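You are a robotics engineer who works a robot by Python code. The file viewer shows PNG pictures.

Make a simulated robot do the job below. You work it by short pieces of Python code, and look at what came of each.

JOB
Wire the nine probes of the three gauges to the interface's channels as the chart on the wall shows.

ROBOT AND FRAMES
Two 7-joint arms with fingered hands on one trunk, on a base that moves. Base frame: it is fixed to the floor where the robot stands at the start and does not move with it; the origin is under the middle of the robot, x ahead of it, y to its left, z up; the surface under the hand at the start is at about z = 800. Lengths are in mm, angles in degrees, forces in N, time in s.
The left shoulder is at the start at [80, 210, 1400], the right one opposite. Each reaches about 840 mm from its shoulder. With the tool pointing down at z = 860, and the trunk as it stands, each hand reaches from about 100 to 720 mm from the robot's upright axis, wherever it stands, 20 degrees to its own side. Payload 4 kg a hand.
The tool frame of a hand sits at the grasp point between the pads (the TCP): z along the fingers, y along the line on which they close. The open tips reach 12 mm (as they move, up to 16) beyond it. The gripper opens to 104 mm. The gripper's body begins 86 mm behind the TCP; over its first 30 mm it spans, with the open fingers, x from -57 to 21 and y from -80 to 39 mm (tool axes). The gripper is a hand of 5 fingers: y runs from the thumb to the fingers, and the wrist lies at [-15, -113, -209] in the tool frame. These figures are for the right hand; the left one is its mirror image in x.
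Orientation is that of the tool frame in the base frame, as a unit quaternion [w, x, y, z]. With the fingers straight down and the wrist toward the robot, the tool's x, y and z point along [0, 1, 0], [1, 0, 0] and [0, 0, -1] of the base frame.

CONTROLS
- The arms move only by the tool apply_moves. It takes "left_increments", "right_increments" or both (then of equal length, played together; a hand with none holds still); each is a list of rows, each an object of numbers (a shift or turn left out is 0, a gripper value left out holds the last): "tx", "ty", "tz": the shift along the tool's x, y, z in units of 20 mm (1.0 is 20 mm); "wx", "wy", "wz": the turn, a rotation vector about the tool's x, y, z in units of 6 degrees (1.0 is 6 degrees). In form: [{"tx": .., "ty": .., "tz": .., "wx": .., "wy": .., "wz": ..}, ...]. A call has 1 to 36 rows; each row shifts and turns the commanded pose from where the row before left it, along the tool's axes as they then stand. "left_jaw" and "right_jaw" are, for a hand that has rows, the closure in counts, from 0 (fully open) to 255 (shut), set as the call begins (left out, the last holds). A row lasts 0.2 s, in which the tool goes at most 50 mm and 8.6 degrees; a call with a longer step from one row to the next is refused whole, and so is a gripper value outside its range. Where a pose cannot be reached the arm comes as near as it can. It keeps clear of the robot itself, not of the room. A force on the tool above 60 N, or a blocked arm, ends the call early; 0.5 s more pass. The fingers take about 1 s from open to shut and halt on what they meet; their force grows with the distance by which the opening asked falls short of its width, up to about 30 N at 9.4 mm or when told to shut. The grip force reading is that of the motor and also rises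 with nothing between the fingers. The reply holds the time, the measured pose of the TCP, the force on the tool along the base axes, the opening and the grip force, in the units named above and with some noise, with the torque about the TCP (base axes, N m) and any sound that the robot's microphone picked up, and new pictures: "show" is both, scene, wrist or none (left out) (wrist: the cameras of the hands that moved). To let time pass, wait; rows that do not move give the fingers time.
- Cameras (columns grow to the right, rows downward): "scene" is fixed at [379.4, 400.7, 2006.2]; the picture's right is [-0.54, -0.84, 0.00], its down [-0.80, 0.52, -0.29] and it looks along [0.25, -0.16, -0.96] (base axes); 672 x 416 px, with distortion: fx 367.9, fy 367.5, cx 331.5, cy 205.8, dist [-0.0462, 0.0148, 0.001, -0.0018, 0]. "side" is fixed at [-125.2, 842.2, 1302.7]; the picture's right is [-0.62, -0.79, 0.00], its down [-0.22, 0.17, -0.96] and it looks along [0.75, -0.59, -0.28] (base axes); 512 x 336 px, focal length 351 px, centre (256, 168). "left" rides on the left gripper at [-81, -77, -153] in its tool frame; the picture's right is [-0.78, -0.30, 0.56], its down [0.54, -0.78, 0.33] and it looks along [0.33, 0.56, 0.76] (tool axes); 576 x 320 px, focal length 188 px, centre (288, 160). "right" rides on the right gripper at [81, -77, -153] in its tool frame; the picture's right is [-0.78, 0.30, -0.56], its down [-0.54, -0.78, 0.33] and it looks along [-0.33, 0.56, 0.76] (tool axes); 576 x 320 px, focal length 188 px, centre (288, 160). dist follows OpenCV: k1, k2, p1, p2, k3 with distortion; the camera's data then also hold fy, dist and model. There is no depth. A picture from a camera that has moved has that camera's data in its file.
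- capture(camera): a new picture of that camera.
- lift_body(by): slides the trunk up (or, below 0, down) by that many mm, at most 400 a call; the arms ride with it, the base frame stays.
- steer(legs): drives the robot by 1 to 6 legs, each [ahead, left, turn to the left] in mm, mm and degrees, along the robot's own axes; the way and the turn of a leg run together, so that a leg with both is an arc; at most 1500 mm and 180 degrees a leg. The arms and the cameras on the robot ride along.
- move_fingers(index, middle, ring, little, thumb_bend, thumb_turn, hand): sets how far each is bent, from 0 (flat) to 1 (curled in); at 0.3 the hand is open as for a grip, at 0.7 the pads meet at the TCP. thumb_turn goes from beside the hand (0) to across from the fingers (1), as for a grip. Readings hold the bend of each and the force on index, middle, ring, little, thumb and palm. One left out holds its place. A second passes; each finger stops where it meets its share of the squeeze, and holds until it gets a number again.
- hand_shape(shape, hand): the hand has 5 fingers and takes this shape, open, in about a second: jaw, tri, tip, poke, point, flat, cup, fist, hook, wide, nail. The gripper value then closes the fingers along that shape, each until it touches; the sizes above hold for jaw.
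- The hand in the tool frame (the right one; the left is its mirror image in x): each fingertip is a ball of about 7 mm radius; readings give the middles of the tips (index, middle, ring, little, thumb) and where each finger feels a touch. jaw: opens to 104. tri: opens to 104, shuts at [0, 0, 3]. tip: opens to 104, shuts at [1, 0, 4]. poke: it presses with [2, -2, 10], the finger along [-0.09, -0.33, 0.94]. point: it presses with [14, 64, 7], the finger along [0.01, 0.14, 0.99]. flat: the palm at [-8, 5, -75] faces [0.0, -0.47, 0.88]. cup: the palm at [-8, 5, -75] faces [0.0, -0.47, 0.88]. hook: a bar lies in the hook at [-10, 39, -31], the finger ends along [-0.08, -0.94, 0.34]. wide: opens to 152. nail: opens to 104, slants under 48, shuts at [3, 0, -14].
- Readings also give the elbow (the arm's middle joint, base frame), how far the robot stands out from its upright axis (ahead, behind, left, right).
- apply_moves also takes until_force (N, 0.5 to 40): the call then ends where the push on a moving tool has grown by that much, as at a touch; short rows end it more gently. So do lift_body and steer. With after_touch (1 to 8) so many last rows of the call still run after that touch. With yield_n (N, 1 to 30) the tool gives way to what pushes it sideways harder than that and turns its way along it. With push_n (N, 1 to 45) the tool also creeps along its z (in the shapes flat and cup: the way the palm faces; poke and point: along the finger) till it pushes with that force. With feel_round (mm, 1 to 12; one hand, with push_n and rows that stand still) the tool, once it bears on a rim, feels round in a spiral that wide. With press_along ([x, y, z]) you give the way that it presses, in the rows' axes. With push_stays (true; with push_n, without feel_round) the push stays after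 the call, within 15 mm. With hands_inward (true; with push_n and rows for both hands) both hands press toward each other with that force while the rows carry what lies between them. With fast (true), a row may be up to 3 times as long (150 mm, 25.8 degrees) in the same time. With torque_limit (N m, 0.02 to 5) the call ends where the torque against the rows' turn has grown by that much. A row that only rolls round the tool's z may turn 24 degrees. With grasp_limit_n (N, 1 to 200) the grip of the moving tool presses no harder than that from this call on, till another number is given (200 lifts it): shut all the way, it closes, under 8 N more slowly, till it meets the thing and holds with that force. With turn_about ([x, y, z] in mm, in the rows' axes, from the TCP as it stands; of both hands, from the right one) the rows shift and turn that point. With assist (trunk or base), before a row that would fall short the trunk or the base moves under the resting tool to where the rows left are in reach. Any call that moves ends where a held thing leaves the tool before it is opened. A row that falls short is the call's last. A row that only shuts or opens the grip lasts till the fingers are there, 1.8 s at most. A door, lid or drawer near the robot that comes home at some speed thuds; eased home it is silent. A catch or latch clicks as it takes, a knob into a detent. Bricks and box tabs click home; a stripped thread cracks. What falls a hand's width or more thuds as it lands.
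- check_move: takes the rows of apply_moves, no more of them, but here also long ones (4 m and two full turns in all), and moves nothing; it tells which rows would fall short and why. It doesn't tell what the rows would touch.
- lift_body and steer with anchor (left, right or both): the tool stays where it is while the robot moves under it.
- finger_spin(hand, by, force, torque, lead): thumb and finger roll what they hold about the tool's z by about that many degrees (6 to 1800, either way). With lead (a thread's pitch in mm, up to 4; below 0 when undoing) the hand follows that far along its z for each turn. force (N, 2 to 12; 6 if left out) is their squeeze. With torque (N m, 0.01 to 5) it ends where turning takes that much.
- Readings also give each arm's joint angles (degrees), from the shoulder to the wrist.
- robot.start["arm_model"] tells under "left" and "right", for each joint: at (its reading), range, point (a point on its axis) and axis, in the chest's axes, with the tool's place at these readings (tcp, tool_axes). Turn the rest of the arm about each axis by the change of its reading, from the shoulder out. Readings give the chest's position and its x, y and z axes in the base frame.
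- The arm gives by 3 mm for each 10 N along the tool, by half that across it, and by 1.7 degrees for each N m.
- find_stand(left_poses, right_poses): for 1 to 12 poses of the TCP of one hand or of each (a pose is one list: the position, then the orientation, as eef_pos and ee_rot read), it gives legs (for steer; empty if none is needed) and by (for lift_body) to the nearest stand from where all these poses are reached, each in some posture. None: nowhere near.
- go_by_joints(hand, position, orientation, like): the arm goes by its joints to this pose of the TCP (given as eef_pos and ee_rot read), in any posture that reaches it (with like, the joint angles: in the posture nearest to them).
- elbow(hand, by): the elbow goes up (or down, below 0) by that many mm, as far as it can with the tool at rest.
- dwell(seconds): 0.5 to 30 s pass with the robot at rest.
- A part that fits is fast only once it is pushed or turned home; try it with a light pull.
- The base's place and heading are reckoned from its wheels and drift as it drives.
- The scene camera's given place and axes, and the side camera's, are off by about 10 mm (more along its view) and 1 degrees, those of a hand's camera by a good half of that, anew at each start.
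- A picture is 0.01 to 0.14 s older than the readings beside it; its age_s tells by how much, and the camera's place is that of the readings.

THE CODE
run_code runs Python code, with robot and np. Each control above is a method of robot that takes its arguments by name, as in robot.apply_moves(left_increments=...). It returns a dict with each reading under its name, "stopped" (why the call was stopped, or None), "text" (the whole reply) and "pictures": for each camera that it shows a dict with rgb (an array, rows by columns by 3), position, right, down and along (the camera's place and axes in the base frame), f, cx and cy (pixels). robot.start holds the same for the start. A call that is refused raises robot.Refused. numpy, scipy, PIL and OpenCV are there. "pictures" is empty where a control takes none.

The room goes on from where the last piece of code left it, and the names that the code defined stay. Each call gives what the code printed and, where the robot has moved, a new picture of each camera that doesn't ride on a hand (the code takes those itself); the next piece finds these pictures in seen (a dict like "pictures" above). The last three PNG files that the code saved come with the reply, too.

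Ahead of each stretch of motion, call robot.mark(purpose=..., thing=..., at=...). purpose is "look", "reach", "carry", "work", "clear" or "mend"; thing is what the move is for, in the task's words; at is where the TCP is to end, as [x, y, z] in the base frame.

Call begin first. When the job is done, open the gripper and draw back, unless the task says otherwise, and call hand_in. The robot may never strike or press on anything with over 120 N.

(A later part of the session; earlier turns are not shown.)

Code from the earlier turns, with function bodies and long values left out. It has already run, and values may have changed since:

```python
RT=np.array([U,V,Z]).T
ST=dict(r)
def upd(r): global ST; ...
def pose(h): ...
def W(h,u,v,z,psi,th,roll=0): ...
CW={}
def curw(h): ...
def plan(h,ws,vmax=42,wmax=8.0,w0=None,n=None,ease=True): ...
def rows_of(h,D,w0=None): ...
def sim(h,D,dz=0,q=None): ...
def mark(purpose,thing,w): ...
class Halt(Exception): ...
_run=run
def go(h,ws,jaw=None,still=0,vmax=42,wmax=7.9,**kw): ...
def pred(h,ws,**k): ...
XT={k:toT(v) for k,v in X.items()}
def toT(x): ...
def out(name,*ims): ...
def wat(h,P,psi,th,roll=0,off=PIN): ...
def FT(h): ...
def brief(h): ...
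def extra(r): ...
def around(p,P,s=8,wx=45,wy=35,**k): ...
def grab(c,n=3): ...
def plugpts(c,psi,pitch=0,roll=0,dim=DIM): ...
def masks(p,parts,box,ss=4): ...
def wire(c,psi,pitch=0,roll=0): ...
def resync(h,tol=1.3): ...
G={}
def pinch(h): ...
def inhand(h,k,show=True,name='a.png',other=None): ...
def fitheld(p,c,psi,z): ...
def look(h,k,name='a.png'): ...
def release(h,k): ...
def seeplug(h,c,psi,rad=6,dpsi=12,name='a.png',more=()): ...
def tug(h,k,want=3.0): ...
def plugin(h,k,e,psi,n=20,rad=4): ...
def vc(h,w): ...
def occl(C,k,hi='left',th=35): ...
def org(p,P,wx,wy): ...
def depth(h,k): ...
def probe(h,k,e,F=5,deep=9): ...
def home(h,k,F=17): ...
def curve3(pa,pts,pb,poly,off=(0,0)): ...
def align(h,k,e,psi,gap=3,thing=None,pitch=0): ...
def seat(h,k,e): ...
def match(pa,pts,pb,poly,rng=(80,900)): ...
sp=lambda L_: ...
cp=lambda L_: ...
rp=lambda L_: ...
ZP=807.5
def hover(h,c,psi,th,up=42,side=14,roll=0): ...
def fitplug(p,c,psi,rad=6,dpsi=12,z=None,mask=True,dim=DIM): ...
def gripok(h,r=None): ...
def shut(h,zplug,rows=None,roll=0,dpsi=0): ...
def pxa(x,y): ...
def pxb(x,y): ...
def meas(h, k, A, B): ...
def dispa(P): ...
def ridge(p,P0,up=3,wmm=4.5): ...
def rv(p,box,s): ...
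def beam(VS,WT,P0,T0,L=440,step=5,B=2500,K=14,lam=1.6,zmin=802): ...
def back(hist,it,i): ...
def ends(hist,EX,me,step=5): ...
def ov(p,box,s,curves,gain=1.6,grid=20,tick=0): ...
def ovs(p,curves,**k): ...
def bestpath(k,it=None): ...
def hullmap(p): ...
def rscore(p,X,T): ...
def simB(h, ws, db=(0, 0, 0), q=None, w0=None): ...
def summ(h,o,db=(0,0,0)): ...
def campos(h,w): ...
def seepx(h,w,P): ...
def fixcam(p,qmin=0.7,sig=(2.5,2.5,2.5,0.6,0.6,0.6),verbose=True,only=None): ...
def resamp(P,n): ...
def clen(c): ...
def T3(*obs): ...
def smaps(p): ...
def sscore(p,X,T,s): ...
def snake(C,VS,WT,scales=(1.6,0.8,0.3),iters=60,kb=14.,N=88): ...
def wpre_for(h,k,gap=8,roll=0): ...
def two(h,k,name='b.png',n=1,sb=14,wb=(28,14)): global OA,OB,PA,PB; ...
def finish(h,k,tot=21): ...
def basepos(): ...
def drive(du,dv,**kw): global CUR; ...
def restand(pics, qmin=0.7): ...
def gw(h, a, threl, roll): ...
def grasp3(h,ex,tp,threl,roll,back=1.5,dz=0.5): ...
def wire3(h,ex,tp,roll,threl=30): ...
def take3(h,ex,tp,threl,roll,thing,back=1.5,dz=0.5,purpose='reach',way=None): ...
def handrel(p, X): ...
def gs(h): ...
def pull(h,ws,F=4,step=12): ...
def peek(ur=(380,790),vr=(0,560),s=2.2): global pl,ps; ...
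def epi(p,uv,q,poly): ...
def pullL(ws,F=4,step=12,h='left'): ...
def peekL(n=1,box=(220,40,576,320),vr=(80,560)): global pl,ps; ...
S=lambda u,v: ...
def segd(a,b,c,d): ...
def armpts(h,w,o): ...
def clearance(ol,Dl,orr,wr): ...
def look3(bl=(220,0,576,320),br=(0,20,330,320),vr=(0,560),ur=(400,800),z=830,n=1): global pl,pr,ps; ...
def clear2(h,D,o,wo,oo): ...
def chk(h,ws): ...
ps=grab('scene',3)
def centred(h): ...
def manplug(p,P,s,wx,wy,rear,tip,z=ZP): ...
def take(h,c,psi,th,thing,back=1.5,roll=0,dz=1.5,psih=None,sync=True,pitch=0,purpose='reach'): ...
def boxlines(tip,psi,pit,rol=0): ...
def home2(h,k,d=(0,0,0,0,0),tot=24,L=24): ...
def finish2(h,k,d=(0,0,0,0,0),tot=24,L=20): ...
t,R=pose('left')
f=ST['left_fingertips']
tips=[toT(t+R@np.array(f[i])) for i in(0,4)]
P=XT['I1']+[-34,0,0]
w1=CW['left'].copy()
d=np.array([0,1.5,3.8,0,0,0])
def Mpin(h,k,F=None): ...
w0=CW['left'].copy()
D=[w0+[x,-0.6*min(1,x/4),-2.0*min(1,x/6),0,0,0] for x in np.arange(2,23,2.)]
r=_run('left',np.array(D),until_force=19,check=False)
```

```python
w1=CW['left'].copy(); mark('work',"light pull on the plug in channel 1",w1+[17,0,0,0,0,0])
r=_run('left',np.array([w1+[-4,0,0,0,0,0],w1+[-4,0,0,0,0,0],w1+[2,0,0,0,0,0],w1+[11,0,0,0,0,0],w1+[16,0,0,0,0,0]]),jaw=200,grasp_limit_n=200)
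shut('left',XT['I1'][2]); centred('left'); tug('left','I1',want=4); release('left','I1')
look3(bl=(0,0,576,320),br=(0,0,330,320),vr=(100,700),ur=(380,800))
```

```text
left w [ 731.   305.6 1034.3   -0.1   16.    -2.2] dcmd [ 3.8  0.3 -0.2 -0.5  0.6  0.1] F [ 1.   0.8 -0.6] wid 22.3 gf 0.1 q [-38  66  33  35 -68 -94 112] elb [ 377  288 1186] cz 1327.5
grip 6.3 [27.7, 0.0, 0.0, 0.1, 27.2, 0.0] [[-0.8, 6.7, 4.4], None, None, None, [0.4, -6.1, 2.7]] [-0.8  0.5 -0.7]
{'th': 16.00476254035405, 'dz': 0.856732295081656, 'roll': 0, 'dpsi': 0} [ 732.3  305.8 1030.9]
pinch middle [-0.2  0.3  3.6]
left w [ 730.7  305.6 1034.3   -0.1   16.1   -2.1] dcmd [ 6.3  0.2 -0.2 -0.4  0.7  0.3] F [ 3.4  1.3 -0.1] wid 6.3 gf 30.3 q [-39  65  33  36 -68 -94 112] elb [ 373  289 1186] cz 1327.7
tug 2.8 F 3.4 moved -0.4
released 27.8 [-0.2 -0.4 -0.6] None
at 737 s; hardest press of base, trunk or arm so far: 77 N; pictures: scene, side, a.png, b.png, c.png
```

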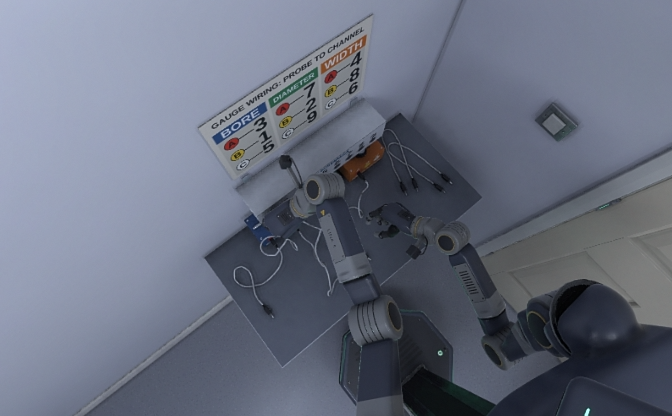

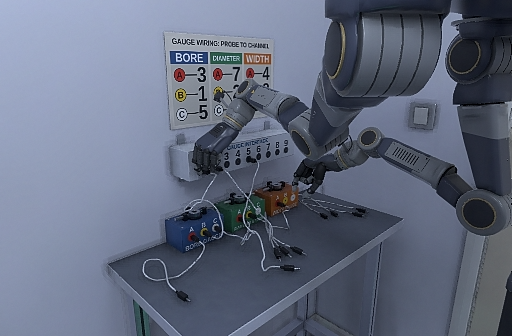

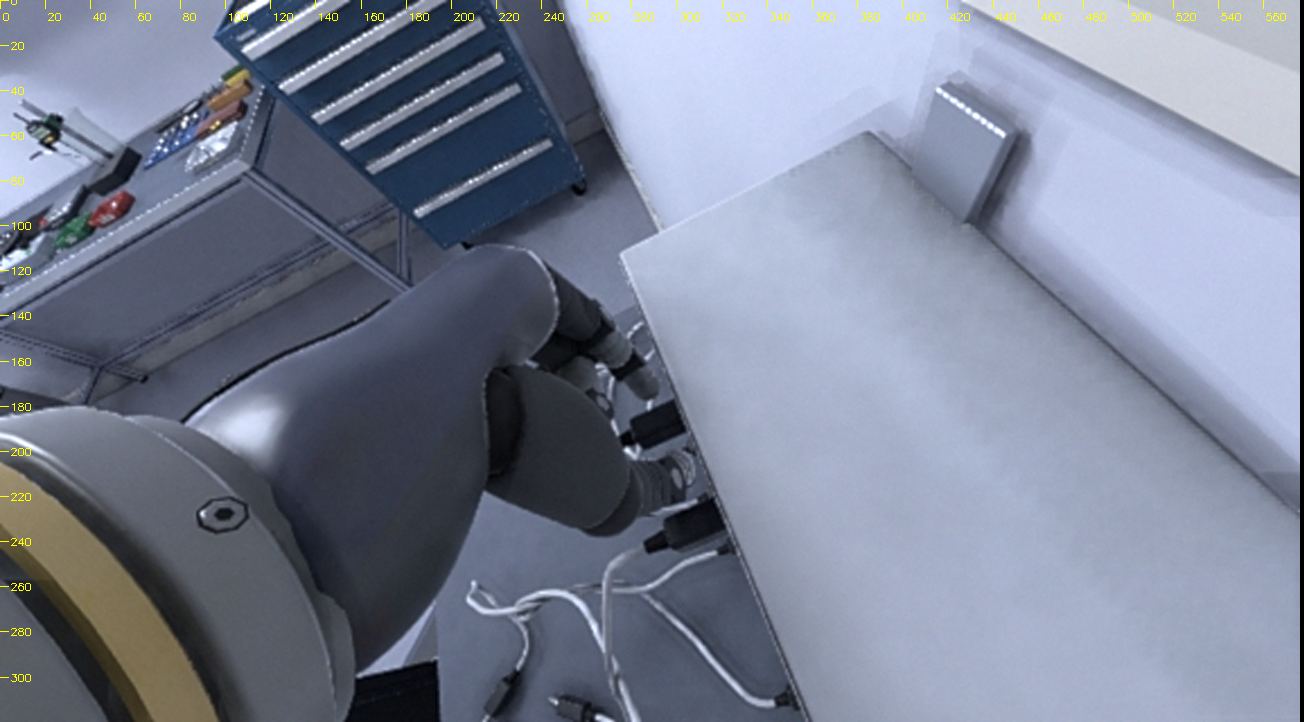

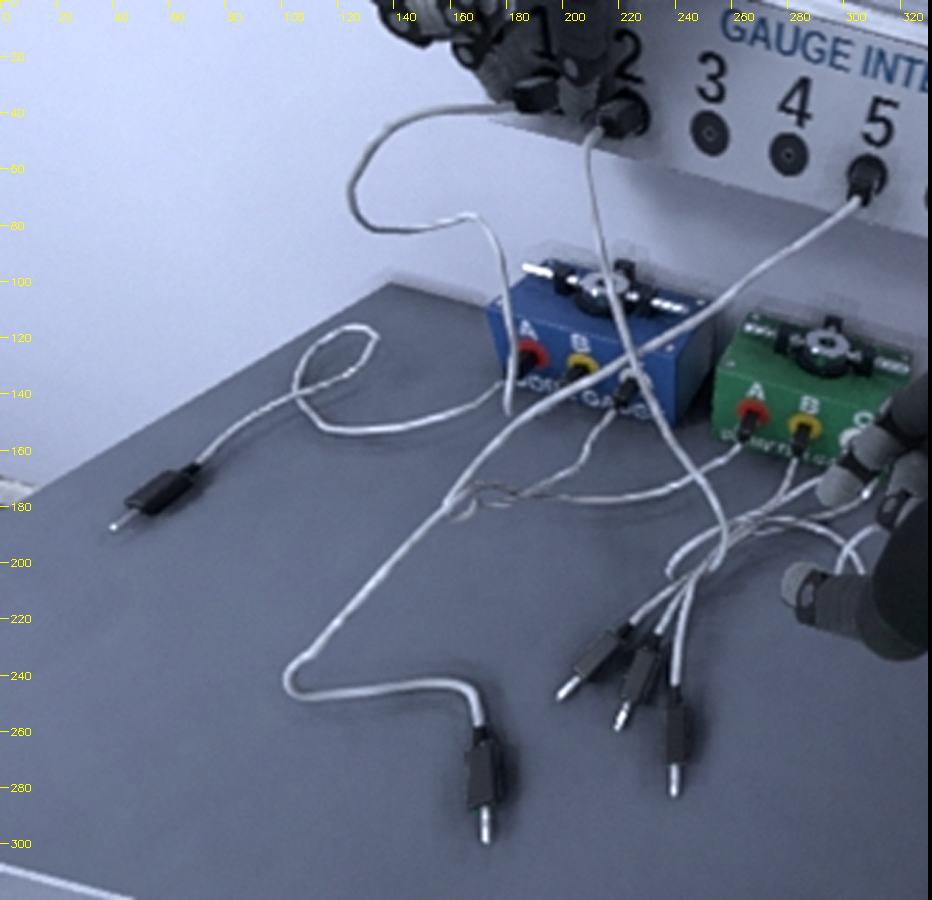

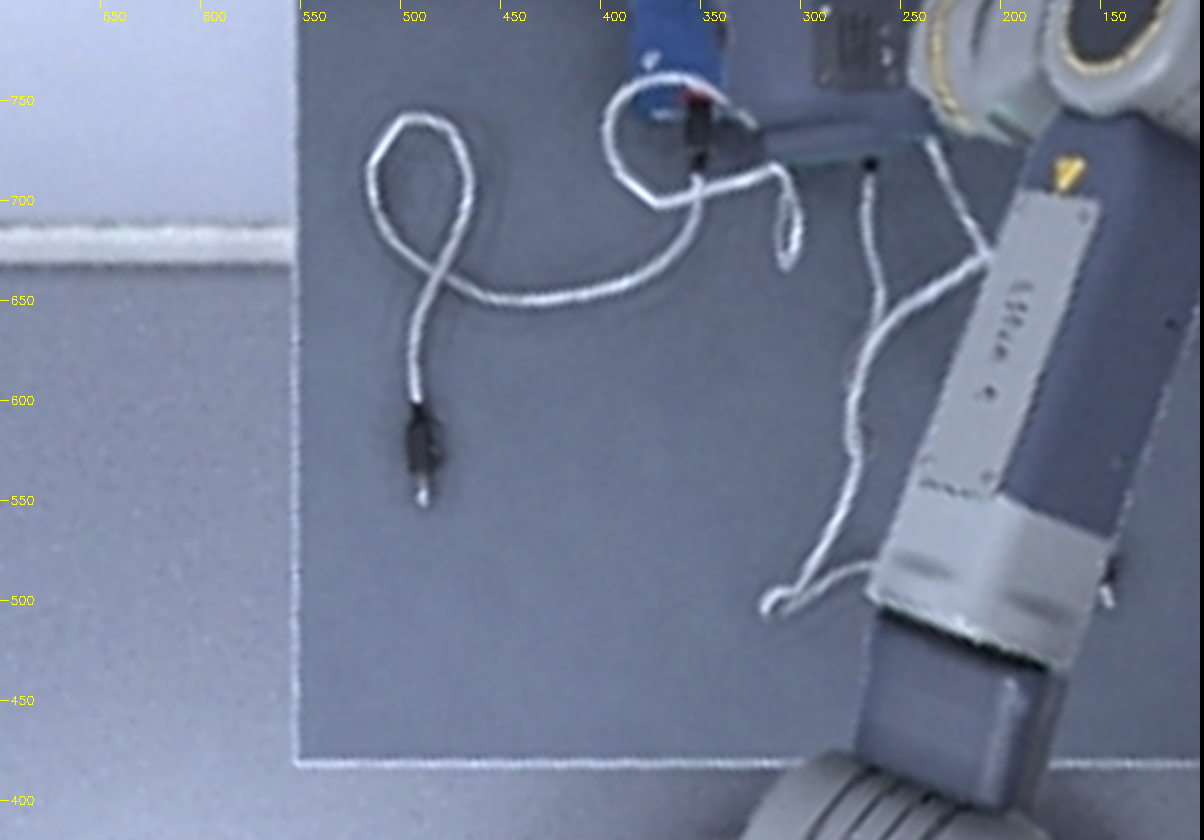

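```python
c4,psi4,i=fitplug(ps,np.array([579,490,ZP]),-180,8,15); print(c4,psi4,i)
CW['left']=curw('left'); w0=CW['left']
wv=W('right',640,-20,975,105,28,-12); orr=pred('right',[wv])[-1]; print('cam',campos('right',wv)[0],[seepx('right',wv,XT[k]) for k in('I3','I4')])
for th,psih,roll in[(16,-178,0),(16,-170,0),(12,-175,-8)]:
    wg,wh=hover('left',c4,psih,th,up=46,side=18,roll=roll)
    ws=[w0+[-12,1,24,0,0,0],W('left',640,335,1090,-20,16,-3),W('left',560,420,1020,-85,16,-3),W('left',555,485,910,-150,16,roll),wh]
    o=pred('left',ws+[wg]); chk('left',ws+[wg])
    G['left']=dict(th=th,dz=2,roll=0,dpsi=0,back=1.5)
    w2=[wg+[-3,-3,45,8,0,0],W('left',560,440,950,-115,th,-3),W('left',560,320,1040,-50,th,-8),W('left',640,235,1045,-8,th,-12),wpre_for('left','I3',9,-12)]
    D=plan('left',w2,w0=wg); o2=sim('left',D,q=o[-1][0]); print('   ',summ('left',o2),clear2('left',D,o2,wv,orr))
    D=plan('left',[w2[-1]+[32,0,0,0,0,0]],w0=w2[-1]); o3=sim('left',D,q=o2[-1][0]); print('   ',summ('left',o3))
```

```text
[578.6 492.  807.5] -175.9559458099002 {'score': 2.04, 'vis': 1.0}
 pred right n 5 q [ 33.8  27.2  -5.1  73.4  54.4 -80.4 -36.4] err 0.0 minmargin 35 elb [ 269.5  -27.2 1051.2] elb vmin -27 elb zmin 1027 wrist [ 525.9 -165.9 1125.1]
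cam [ 532.6  -49.1 1128.3] [array([197.,  42., 280.]), array([219.,  52., 269.])]
 pred left n 26 q [  14.7   53.3   22.5    9.3   10.5  -88.9 -109.8] err 0.1 minmargin 6 elb [ 393.1  512.1 1134.2] elb vmin 260 elb zmin 1059 wrist [ 649.6  608.  1010.1]
26 every row is in reach
    q[-44, 70, 40, 31, -66, -93, 119] err0 m22/9 elb[360, 259, 1211] (250, 23, (0, 1), (1, 3))
    q[-36, 78, 40, 11, -68, -88, 127] err0 m9/9 elb[398, 280, 1252]
 pred left n 25 q [  13.    47.8   26.7   20.2   11.2  -90.7 -104.5] err 0.0 minmargin 6 elb [ 376.1  499.6 1113.5] elb vmin 260 elb zmin 1060 wrist [ 633.   616.8 1010. ]
25 every row is in reach
    q[-45, 70, 42, 31, -68, -92, 119] err0 m23/11 elb[358, 256, 1213] (250, 22, (0, 1), (1, 3))
    q[-36, 78, 43, 11, -71, -88, 127] err0 m9/9 elb[397, 278, 1254]
 pred left n 26 q [   5.3   43.1   28.1   32.7    5.5  -92.  -104.6] err 0.0 minmargin 7 elb [ 361.3  469.5 1096.9] elb vmin 260 elb zmin 1062 wrist [ 632.1  580.8 1028.4]
26 every row is in reach
    q[-43, 75, 49, 25, -74, -92, 118] err0 m23/11 elb[370, 256, 1235] (252, 23, (1, 2), (1, 2))
    q[-33, 82, 49, 4, -75, -88, 127] err4 m2/2 elb[409, 288, 1272]
at 737 s; hardest press of base, trunk or arm so far: 77 N; pictures: scene, side
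```

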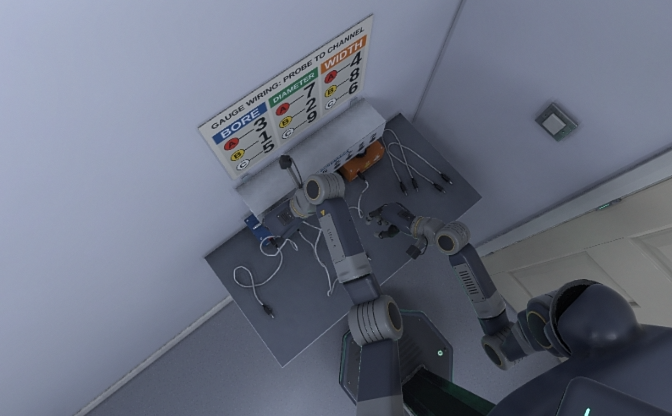

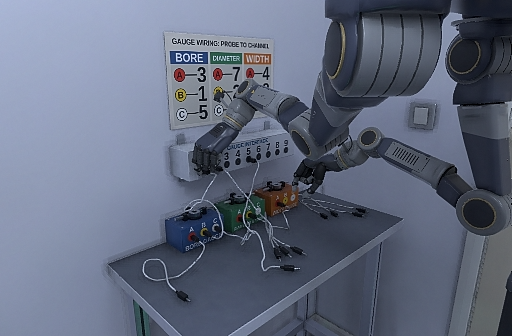

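```python
print(ST['stands out'])
mark('reach',"BORE A's free plug",wat('left',c4,-176,16))
ws=[w0+[-12,1,24,0,0,0],W('left',635,335,1090,-20,16,-3),W('left',515,420,1020,-85,16,-3)]
r=go('left',ws)
drive(50,0)
pl=grab('left',1); pr=grab('right',1); restand([pl,pr]); print(basepos())
c4,psi4,i=fitplug(pl,c4,psi4,6,10); print(c4,psi4,i)
look3(bl=(0,0,576,320),br=(0,0,330,320),vr=(100,700),ur=(380,800))
```

```text
[651.0, 270.0, 300.0, 299.0]
left w [ 514.   418.7 1017.8  -84.8   16.2   -2.9] dcmd [-1.  -1.3 -2.2  0.2  0.2  0.1] F [-0.7  0.1  0.2] wid 27.7 gf 0.1 q [-42   6  50 122  10 -92   6] elb [ 172  439 1029] cz 1328.7
left w [ 566.1  418.6 1017.8  -84.9   16.1   -3. ] dcmd [0. 0. 0. 0. 0. 0.] F [ 0.2  0.4 -0.1] wid 27.7 gf 0.1 q [-42   6  50 122  10 -92   6] elb [ 225  436 1030] cz 1328.5
right w [606.8 108.1 967.5  84.8  27.8 -11.9] dcmd [0. 0. 0. 0. 0. 0.] F [0.8 0.9 0.2] wid 25.5 gf 0.0 q [ 22  -8 -13 110  30 -56  -5] elb [ 165   62 1032] cz 1328.5
base (array([143.8, 252.4]), np.float64(0.44597556172512487))
left I1(-0.7 -0.5) I2(-1.0 -0.6)
right I1(-0.1 -0.1) I2(-0.2 -0.1) I3(-0.4 0.1) I4(-0.7 0.1) I5(-0.7 -0.3) I6(-1.0 0.1) I7(-1.3 0.2) I8(-1.5 0.1) I9(-2.0 0.2)
stand [  5.8 -11.2   1.4] change [-0.1 -1.5  0.3] nz [array([ 0.1,  0. , -0. , -0. ,  0. ,  0. ]), array([-0.1,  0.1,  0.3, -0. , -0.1,  0. ])]
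(array([145. , 252.2]), np.float64(0.5232448978836874))
[577.3 489.5 807.5] -185.72526123791516 {'score': 1.34, 'vis': 0.2}
at 742 s; hardest press of base, trunk or arm so far: 77 N; pictures: scene, side, a.png, b.png, c.png
```

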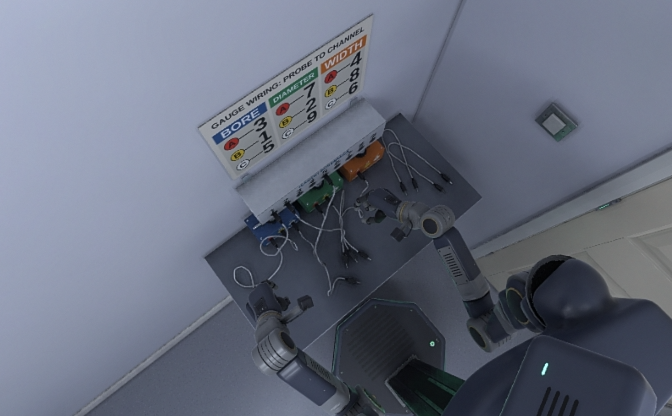

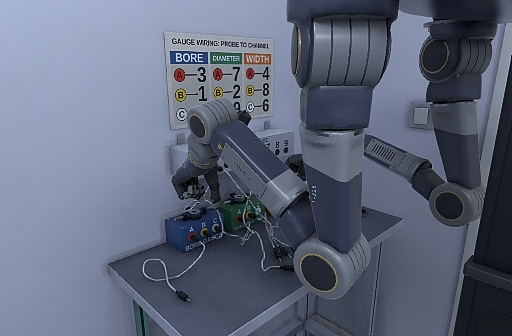

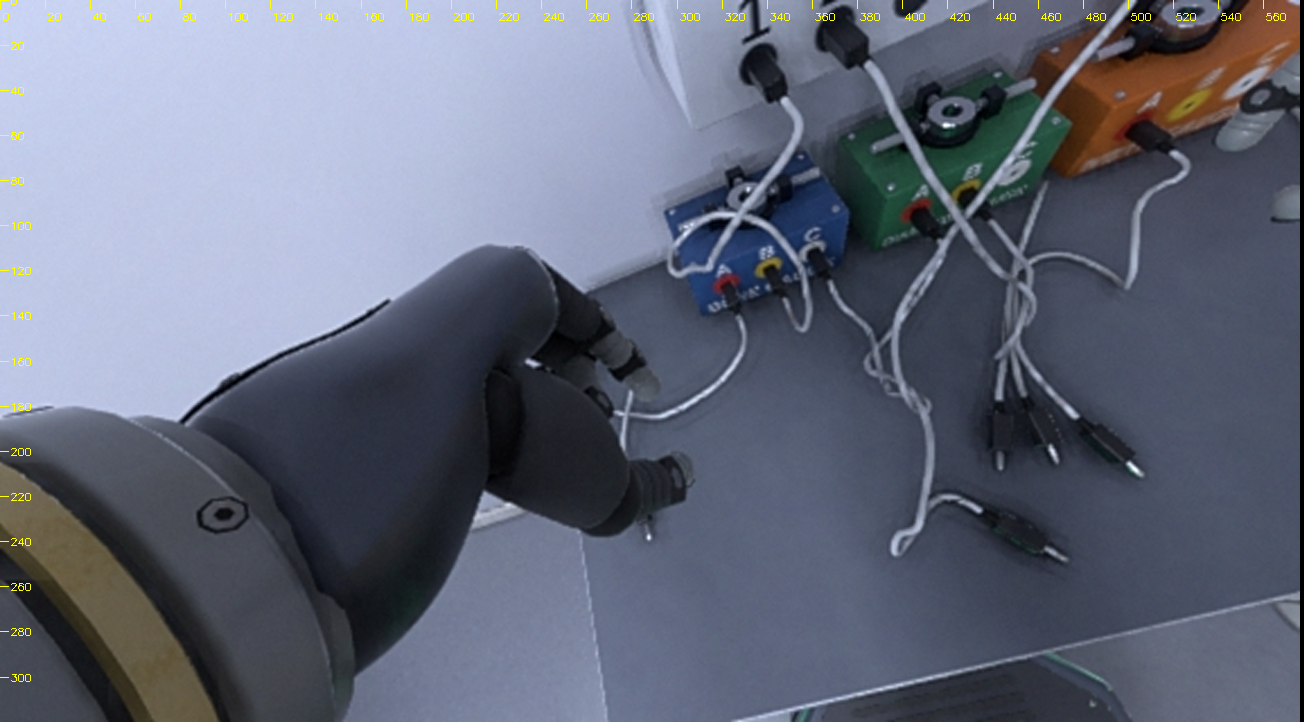

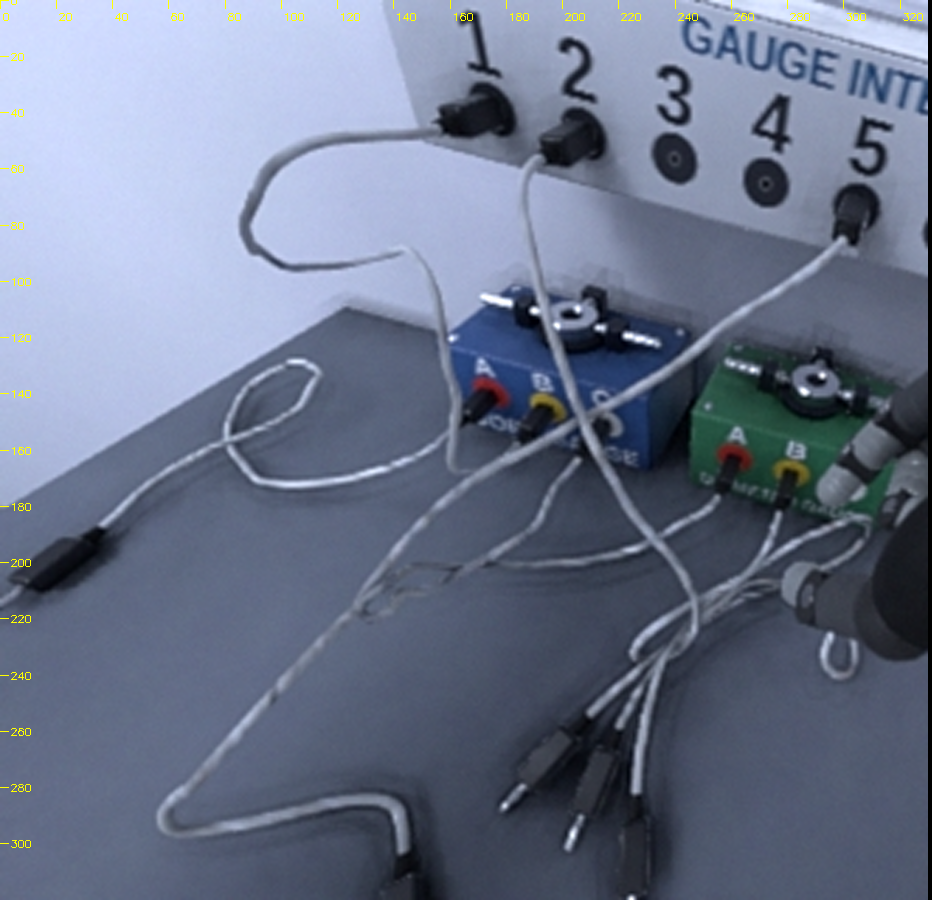

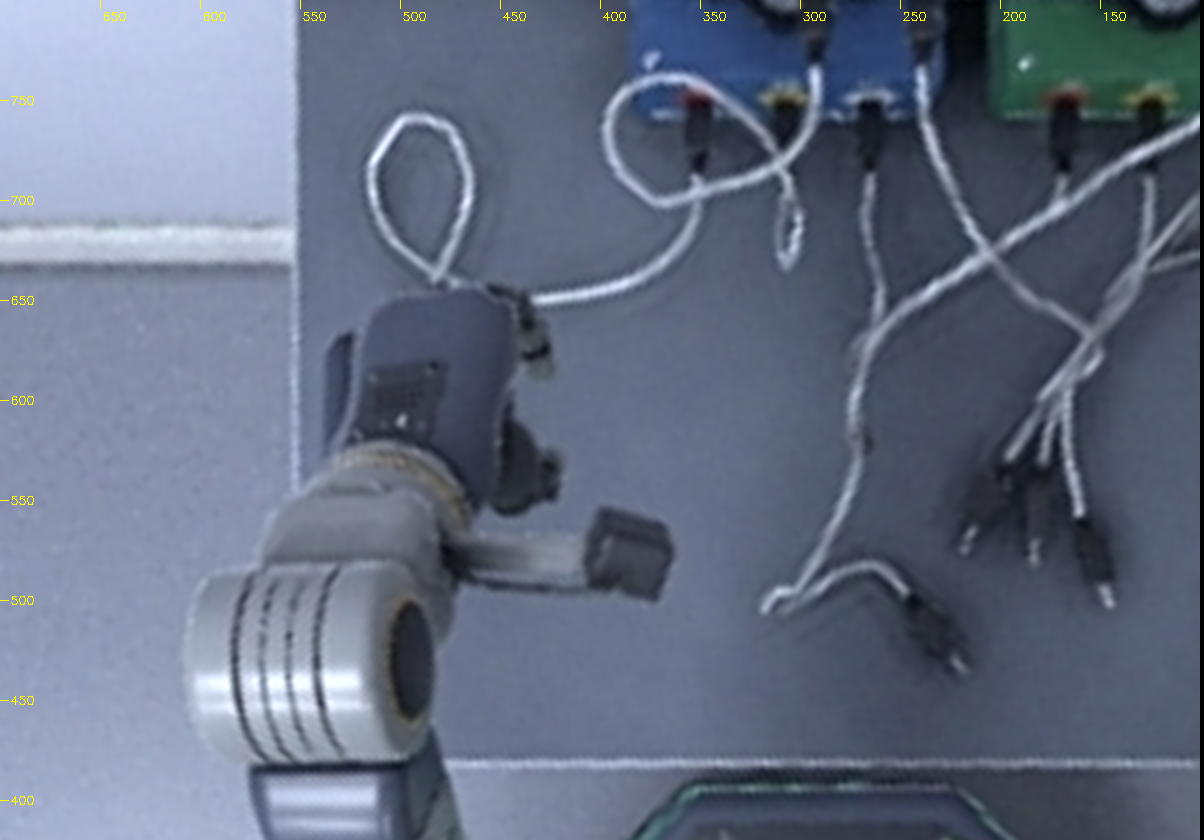

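```python
def go2(wl,wr,jl=None,jr=None,vmax=42):
    n=max(len(plan('left',wl,vmax,7.9)),len(plan('right',wr,vmax,7.9))); Dl=plan('left',wl,vmax,7.9,n=n); Dr=plan('right',wr,vmax,7.9,n=n)
    a=dict(left_increments=rows_of('left',Dl),right_increments=rows_of('right',Dr))
    c=robot.check_move(**a)
    if not c['text'].startswith('every row is in reach'): print(c['text']); raise Exception('not in reach')
    if jl is not None: a['left_jaw']=int(jl)
    if jr is not None: a['right_jaw']=int(jr)
    r=upd(robot.apply_moves(**a)); extra(r)
    for h,D in(('left',Dl),('right',Dr)): CW[h]=curw(h) if r['stopped'] else np.array(D[-1],float); brief(h)
    if r['stopped'] or 'leant' in r['text']: raise Halt(r['stopped'])
    return r
c4=np.array([578.6,491.5,ZP]); psi4=-177
wg,wh=hover('left',c4,psi4,16,up=46,side=18)
wl=[W('left',562,480,925,-145,16,-1),wh]; pred('left',wl+[wg]); orr=pred('right',[wv])[-1]
mark('reach',"BORE A's free plug",wg)
r=go2(wl,[wv])
p=grab('left',1); out('a.png',around(p,c4,12,40,30,gain=2.6,grid=0,lines=wire(c4,psi4)))
```

```text
pred left n 14 q [  18.5   34.9    1.    39.5   31.   -99.2 -102.8] err 0.0 minmargin 2 elb [ 370.1  511.1 1071.3] elb vmin 425 elb zmin 1030 wrist [ 647.8  608.7 1009.9]
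 pred right n 5 q [ 36.1  19.   -1.7  84.2  53.9 -86.3 -37.6] err 0.0 minmargin 29 elb [ 287.5   -4.7 1037.9] elb vmin -5 elb zmin 1028 wrist [ 525.9 -165.9 1125.1]
left w [ 578.5  509.9  858.9 -177.    15.9    0. ] dcmd [-2.2  0.3 -0.2  0.  -0.1  0. ] F [0.2 0.3 0. ] wid 27.7 gf 0.1 q [   7   36   30   50   11 -111 -108] elb [ 381  470 1078] cz 1329.0
right w [638.3 -21.2 974.4 104.8  28.1 -11.7] dcmd [-1.7 -1.2 -0.6 -0.2  0.1  0.3] F [-0.8  0.4  0.3] wid 25.5 gf 0.1 q [ 35  19   0  85  54 -87 -38] elb [ 287   -3 1036] cz 1329.0
at 745 s; hardest press of base, trunk or arm so far: 77 N; pictures: scene, side, a.png
```

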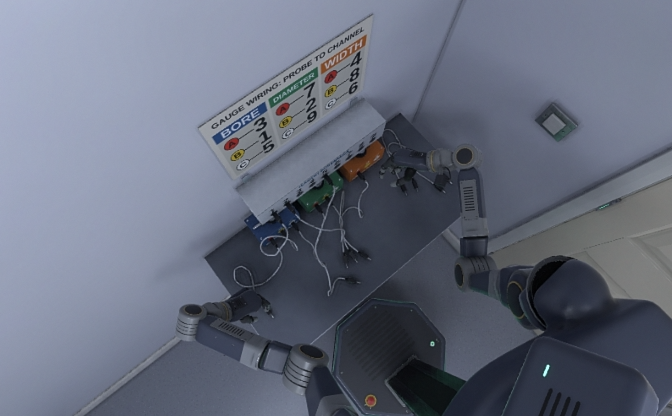

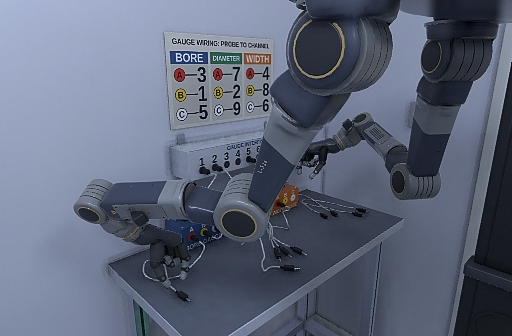

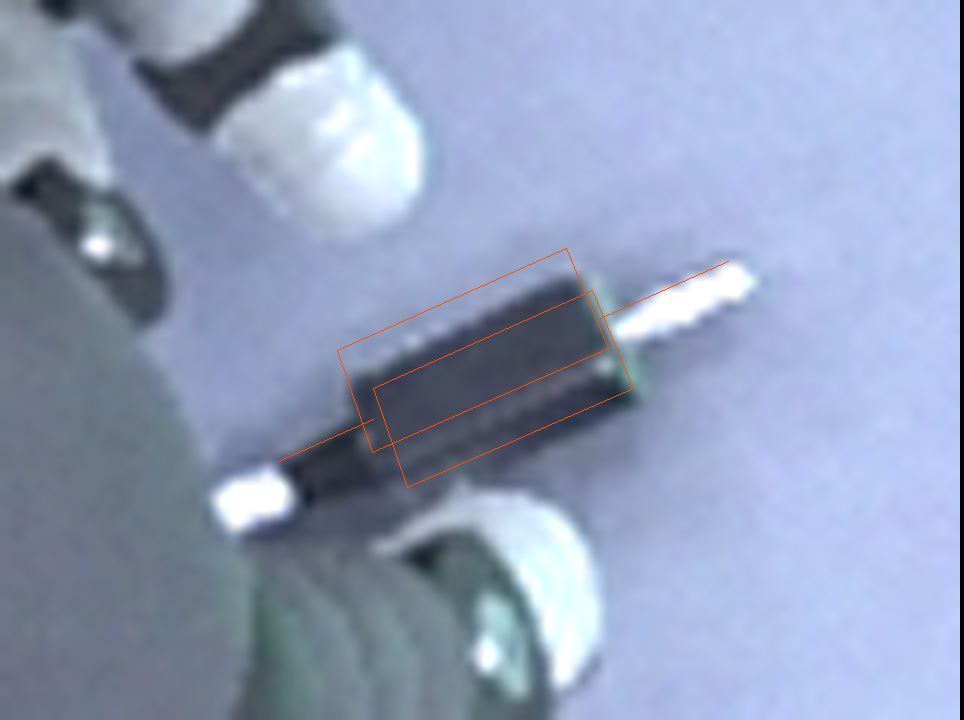

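```python
import inspect
c,psi=manplug(p,c4,12,40,30,(292,482),(754,277))
print(c,psi)
```

```text
manual [576.8 494.1 807.5] -176.9 len 52.4
[576.8 494.1 807.5] -176.9271980983861
at 745 s; hardest press of base, trunk or arm so far: 77 N; pictures: none, as the robot has not moved
```

```python
take('left',c,psi,16,"BORE A's free plug")
p=grab('left',1); out('a.png',around(p,c,10,45,35))
```

```text
left w [ 579.8  495.1  812.4 -176.9   15.8   -0.1] dcmd [ 0.5  0.8 -0.2  0.1 -0.2 -0.1] F [-0.2  0.8  0.3] wid 27.7 gf 0.0 q [   6   36   32   41    9 -102 -110] elb [ 384  472 1078] cz 1329.4
grip 8.9 [26.6, 0.1, 0.0, 0.1, 26.6, 0.0] [[-0.5, 7.0, 3.0], None, None, None, [-0.3, -6.3, 3.1]] [-0.4  0.   0.9]
{'th': 15.783076435945318, 'dz': 2.150050652285472, 'roll': 0, 'dpsi': 0.0} [578.8 494.5 809.7]
pinch middle [-0.4  0.4  3. ]
at 749 s; hardest press of base, trunk or arm so far: 77 N; pictures: scene, side, a.png
```

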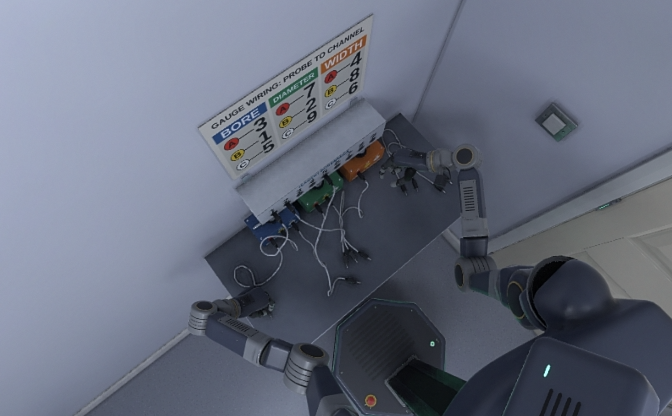

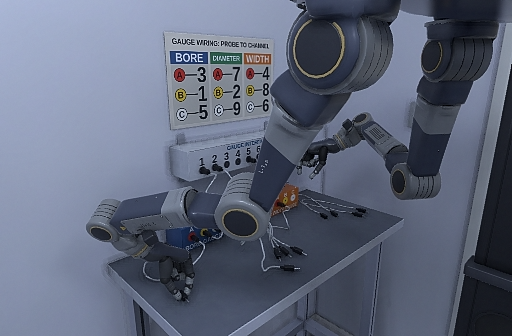

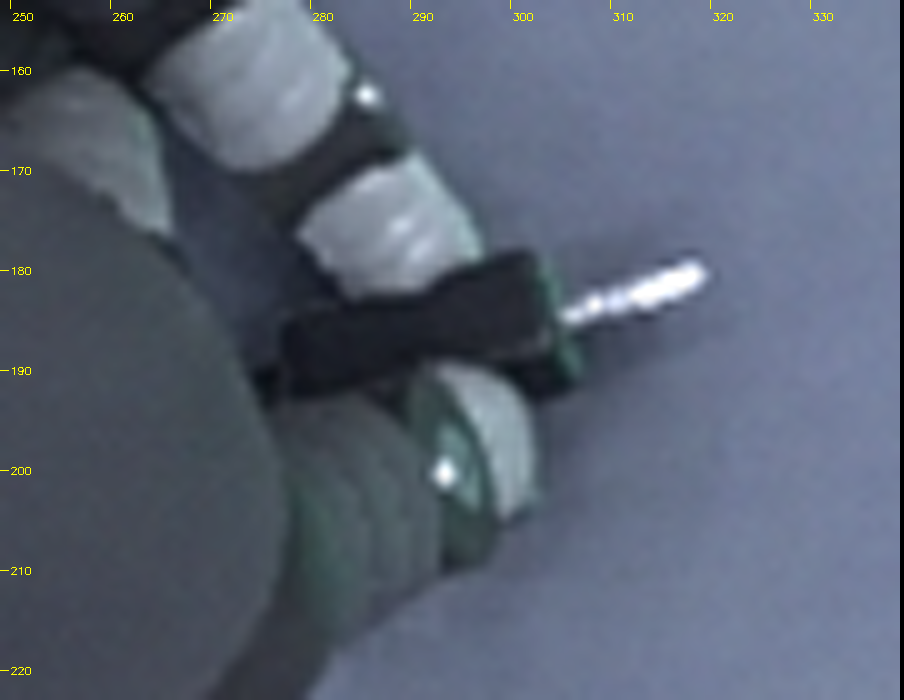

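```python
h='left'; w0=CW[h].copy(); wp=wpre_for(h,'I3',9,-12); print(wp)
ws=[w0+[-3,-3,45,8,0,0],W(h,560,440,950,-115,16,-3),W(h,560,320,1040,-50,16,-8),W(h,640,235,1045,-8,16,-12),wp]
print(chk(h,ws))
D=plan(h,ws); print(len(D)); print(clear2(h,D,'right',CW['right'],None) if False else '')
```

```text
[ 708.1  217.3 1034.8   -0.    15.8  -12. ]
25 every row is in reach
every row is in reach
left fingertips at the last pose, as now bent (base frame): [[673.0, 300.0, 1031.0], [648.0, 294.0, 1086.0], [631.0, 289.0, 1090.0], [619.0, 288.0, 1093.0], [673.0, 279.0, 1036.0]]
25

at 749 s; hardest press of base, trunk or arm so far: 77 N; pictures: scene, side
```

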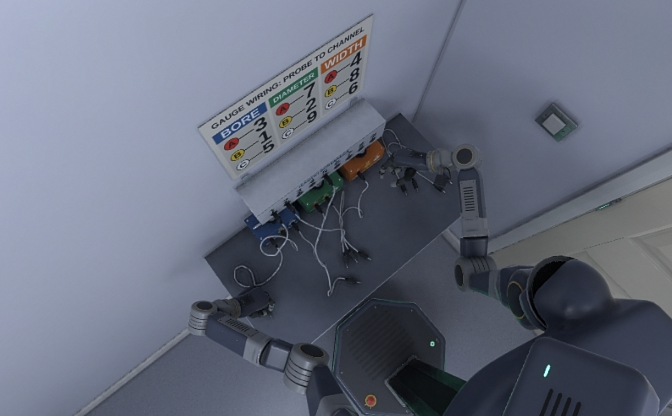

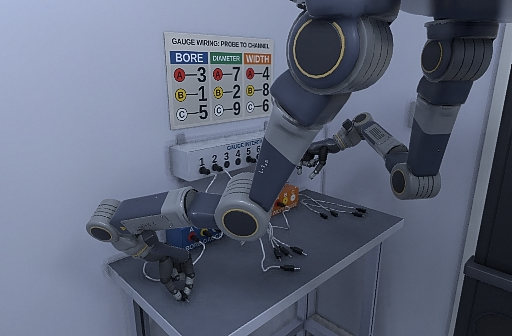

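```python
mark('carry',"BORE A's free plug to channel 3",wp)
go(h,ws); print(gripok(h),ST['left_touch'])
two(h,'I3')
```

```text
left w [ 707.4  217.  1035.5    0.2   15.9  -11.9] dcmd [-0.7 -0.3  0.7  0.2  0.1  0.1] F [-0.2 -0.2 -0.5] wid 8.5 gf 30.0 q [ -51   59   31   52  -57 -102  116] elb [ 371  263 1153] cz 1328.8
True [[-0.2, 8.6, 2.8], None, None, None, [4.6, -4.4, 1.6]]
model hole A [679.  90.] B [1389.  174.] touch [-0.2, 8.6, 2.8] [4.6, -4.4, 1.6]
at 756 s; hardest press of base, trunk or arm so far: 77 N; pictures: scene, side, b.png
```

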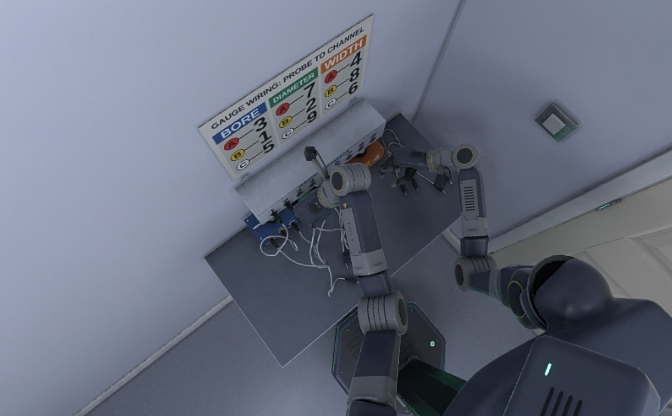

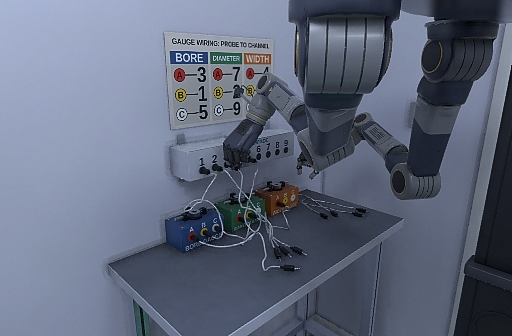

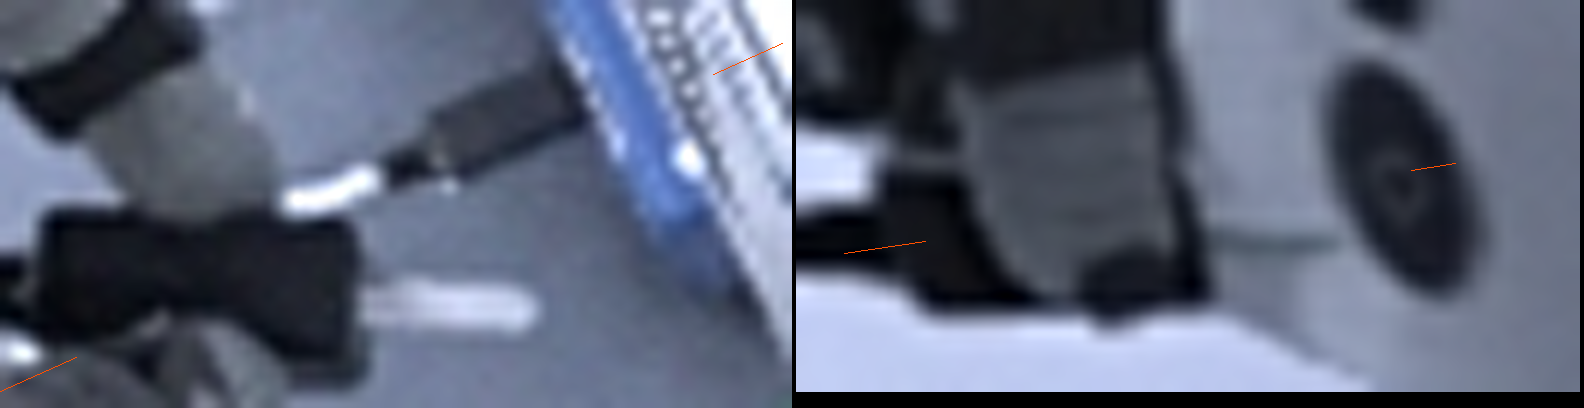

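```python
out('a.png',around(PA,XT['I3']+[-30,0,0],5,110,80,gain=1.8,grid=0))
out('c.png',around(PB,XT['I3']+[-60,0,-60],5,150,100,gain=1.5,grid=0))
```

```text
at 756 s; hardest press of base, trunk or arm so far: 77 N; pictures: a.png, c.png
```

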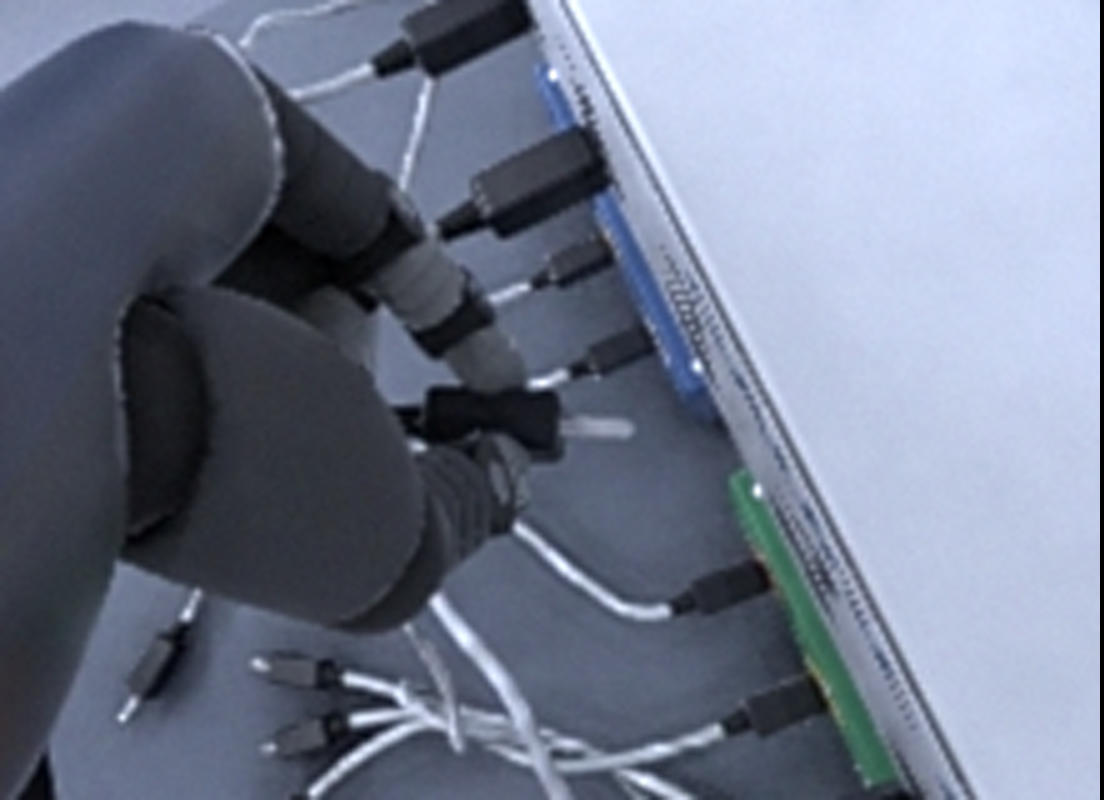

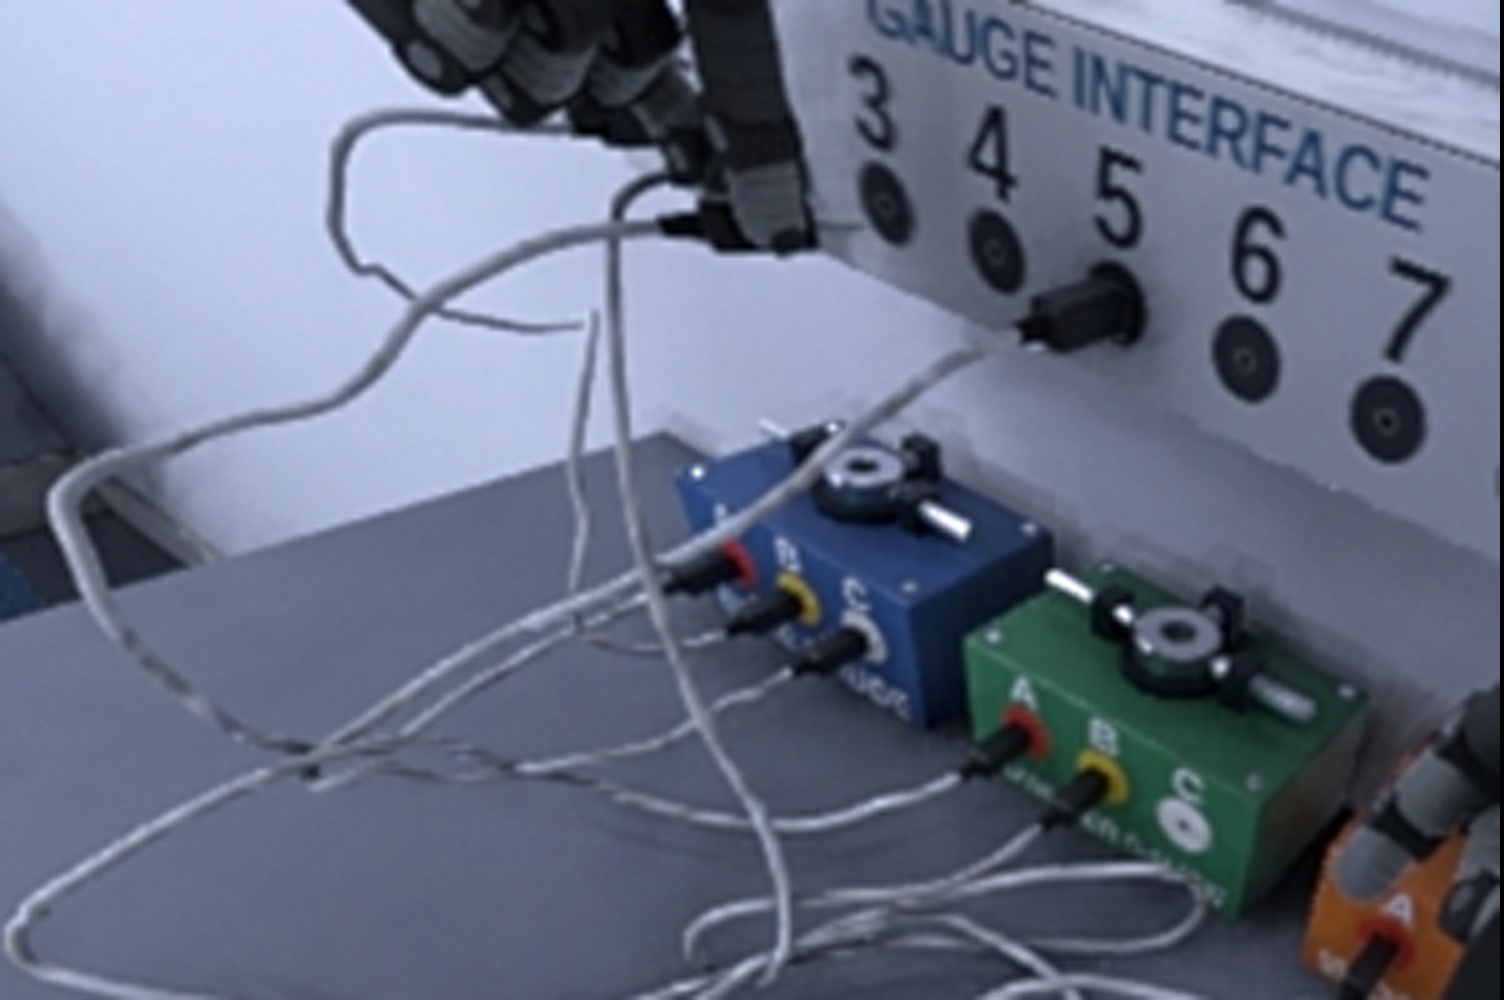

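```python
ln=wire(XT['I2']+[-13.5,0,0],0)+wire(XT['I1']+[-13.5,0,0],0)+wire(XT['I3']+[-13.5,0,0],0)
out('a.png',around(PA,XT['I2']+[-24,-10,0],12,50,45,gain=2.2,grid=0,lines=ln))
e,psi,pit=meas(h,'I3',[dispa(XT['I3']),(540,312),(10,276)],[(1399,180),(1340,243),(800,231)])
```

```text
tip [-17.8 -11.5  -0.6] res [-0.3 -0.1  0.3  0.1] psi -27.5 pitch 0.2
at 756 s; hardest press of base, trunk or arm so far: 77 N; pictures: a.png
```

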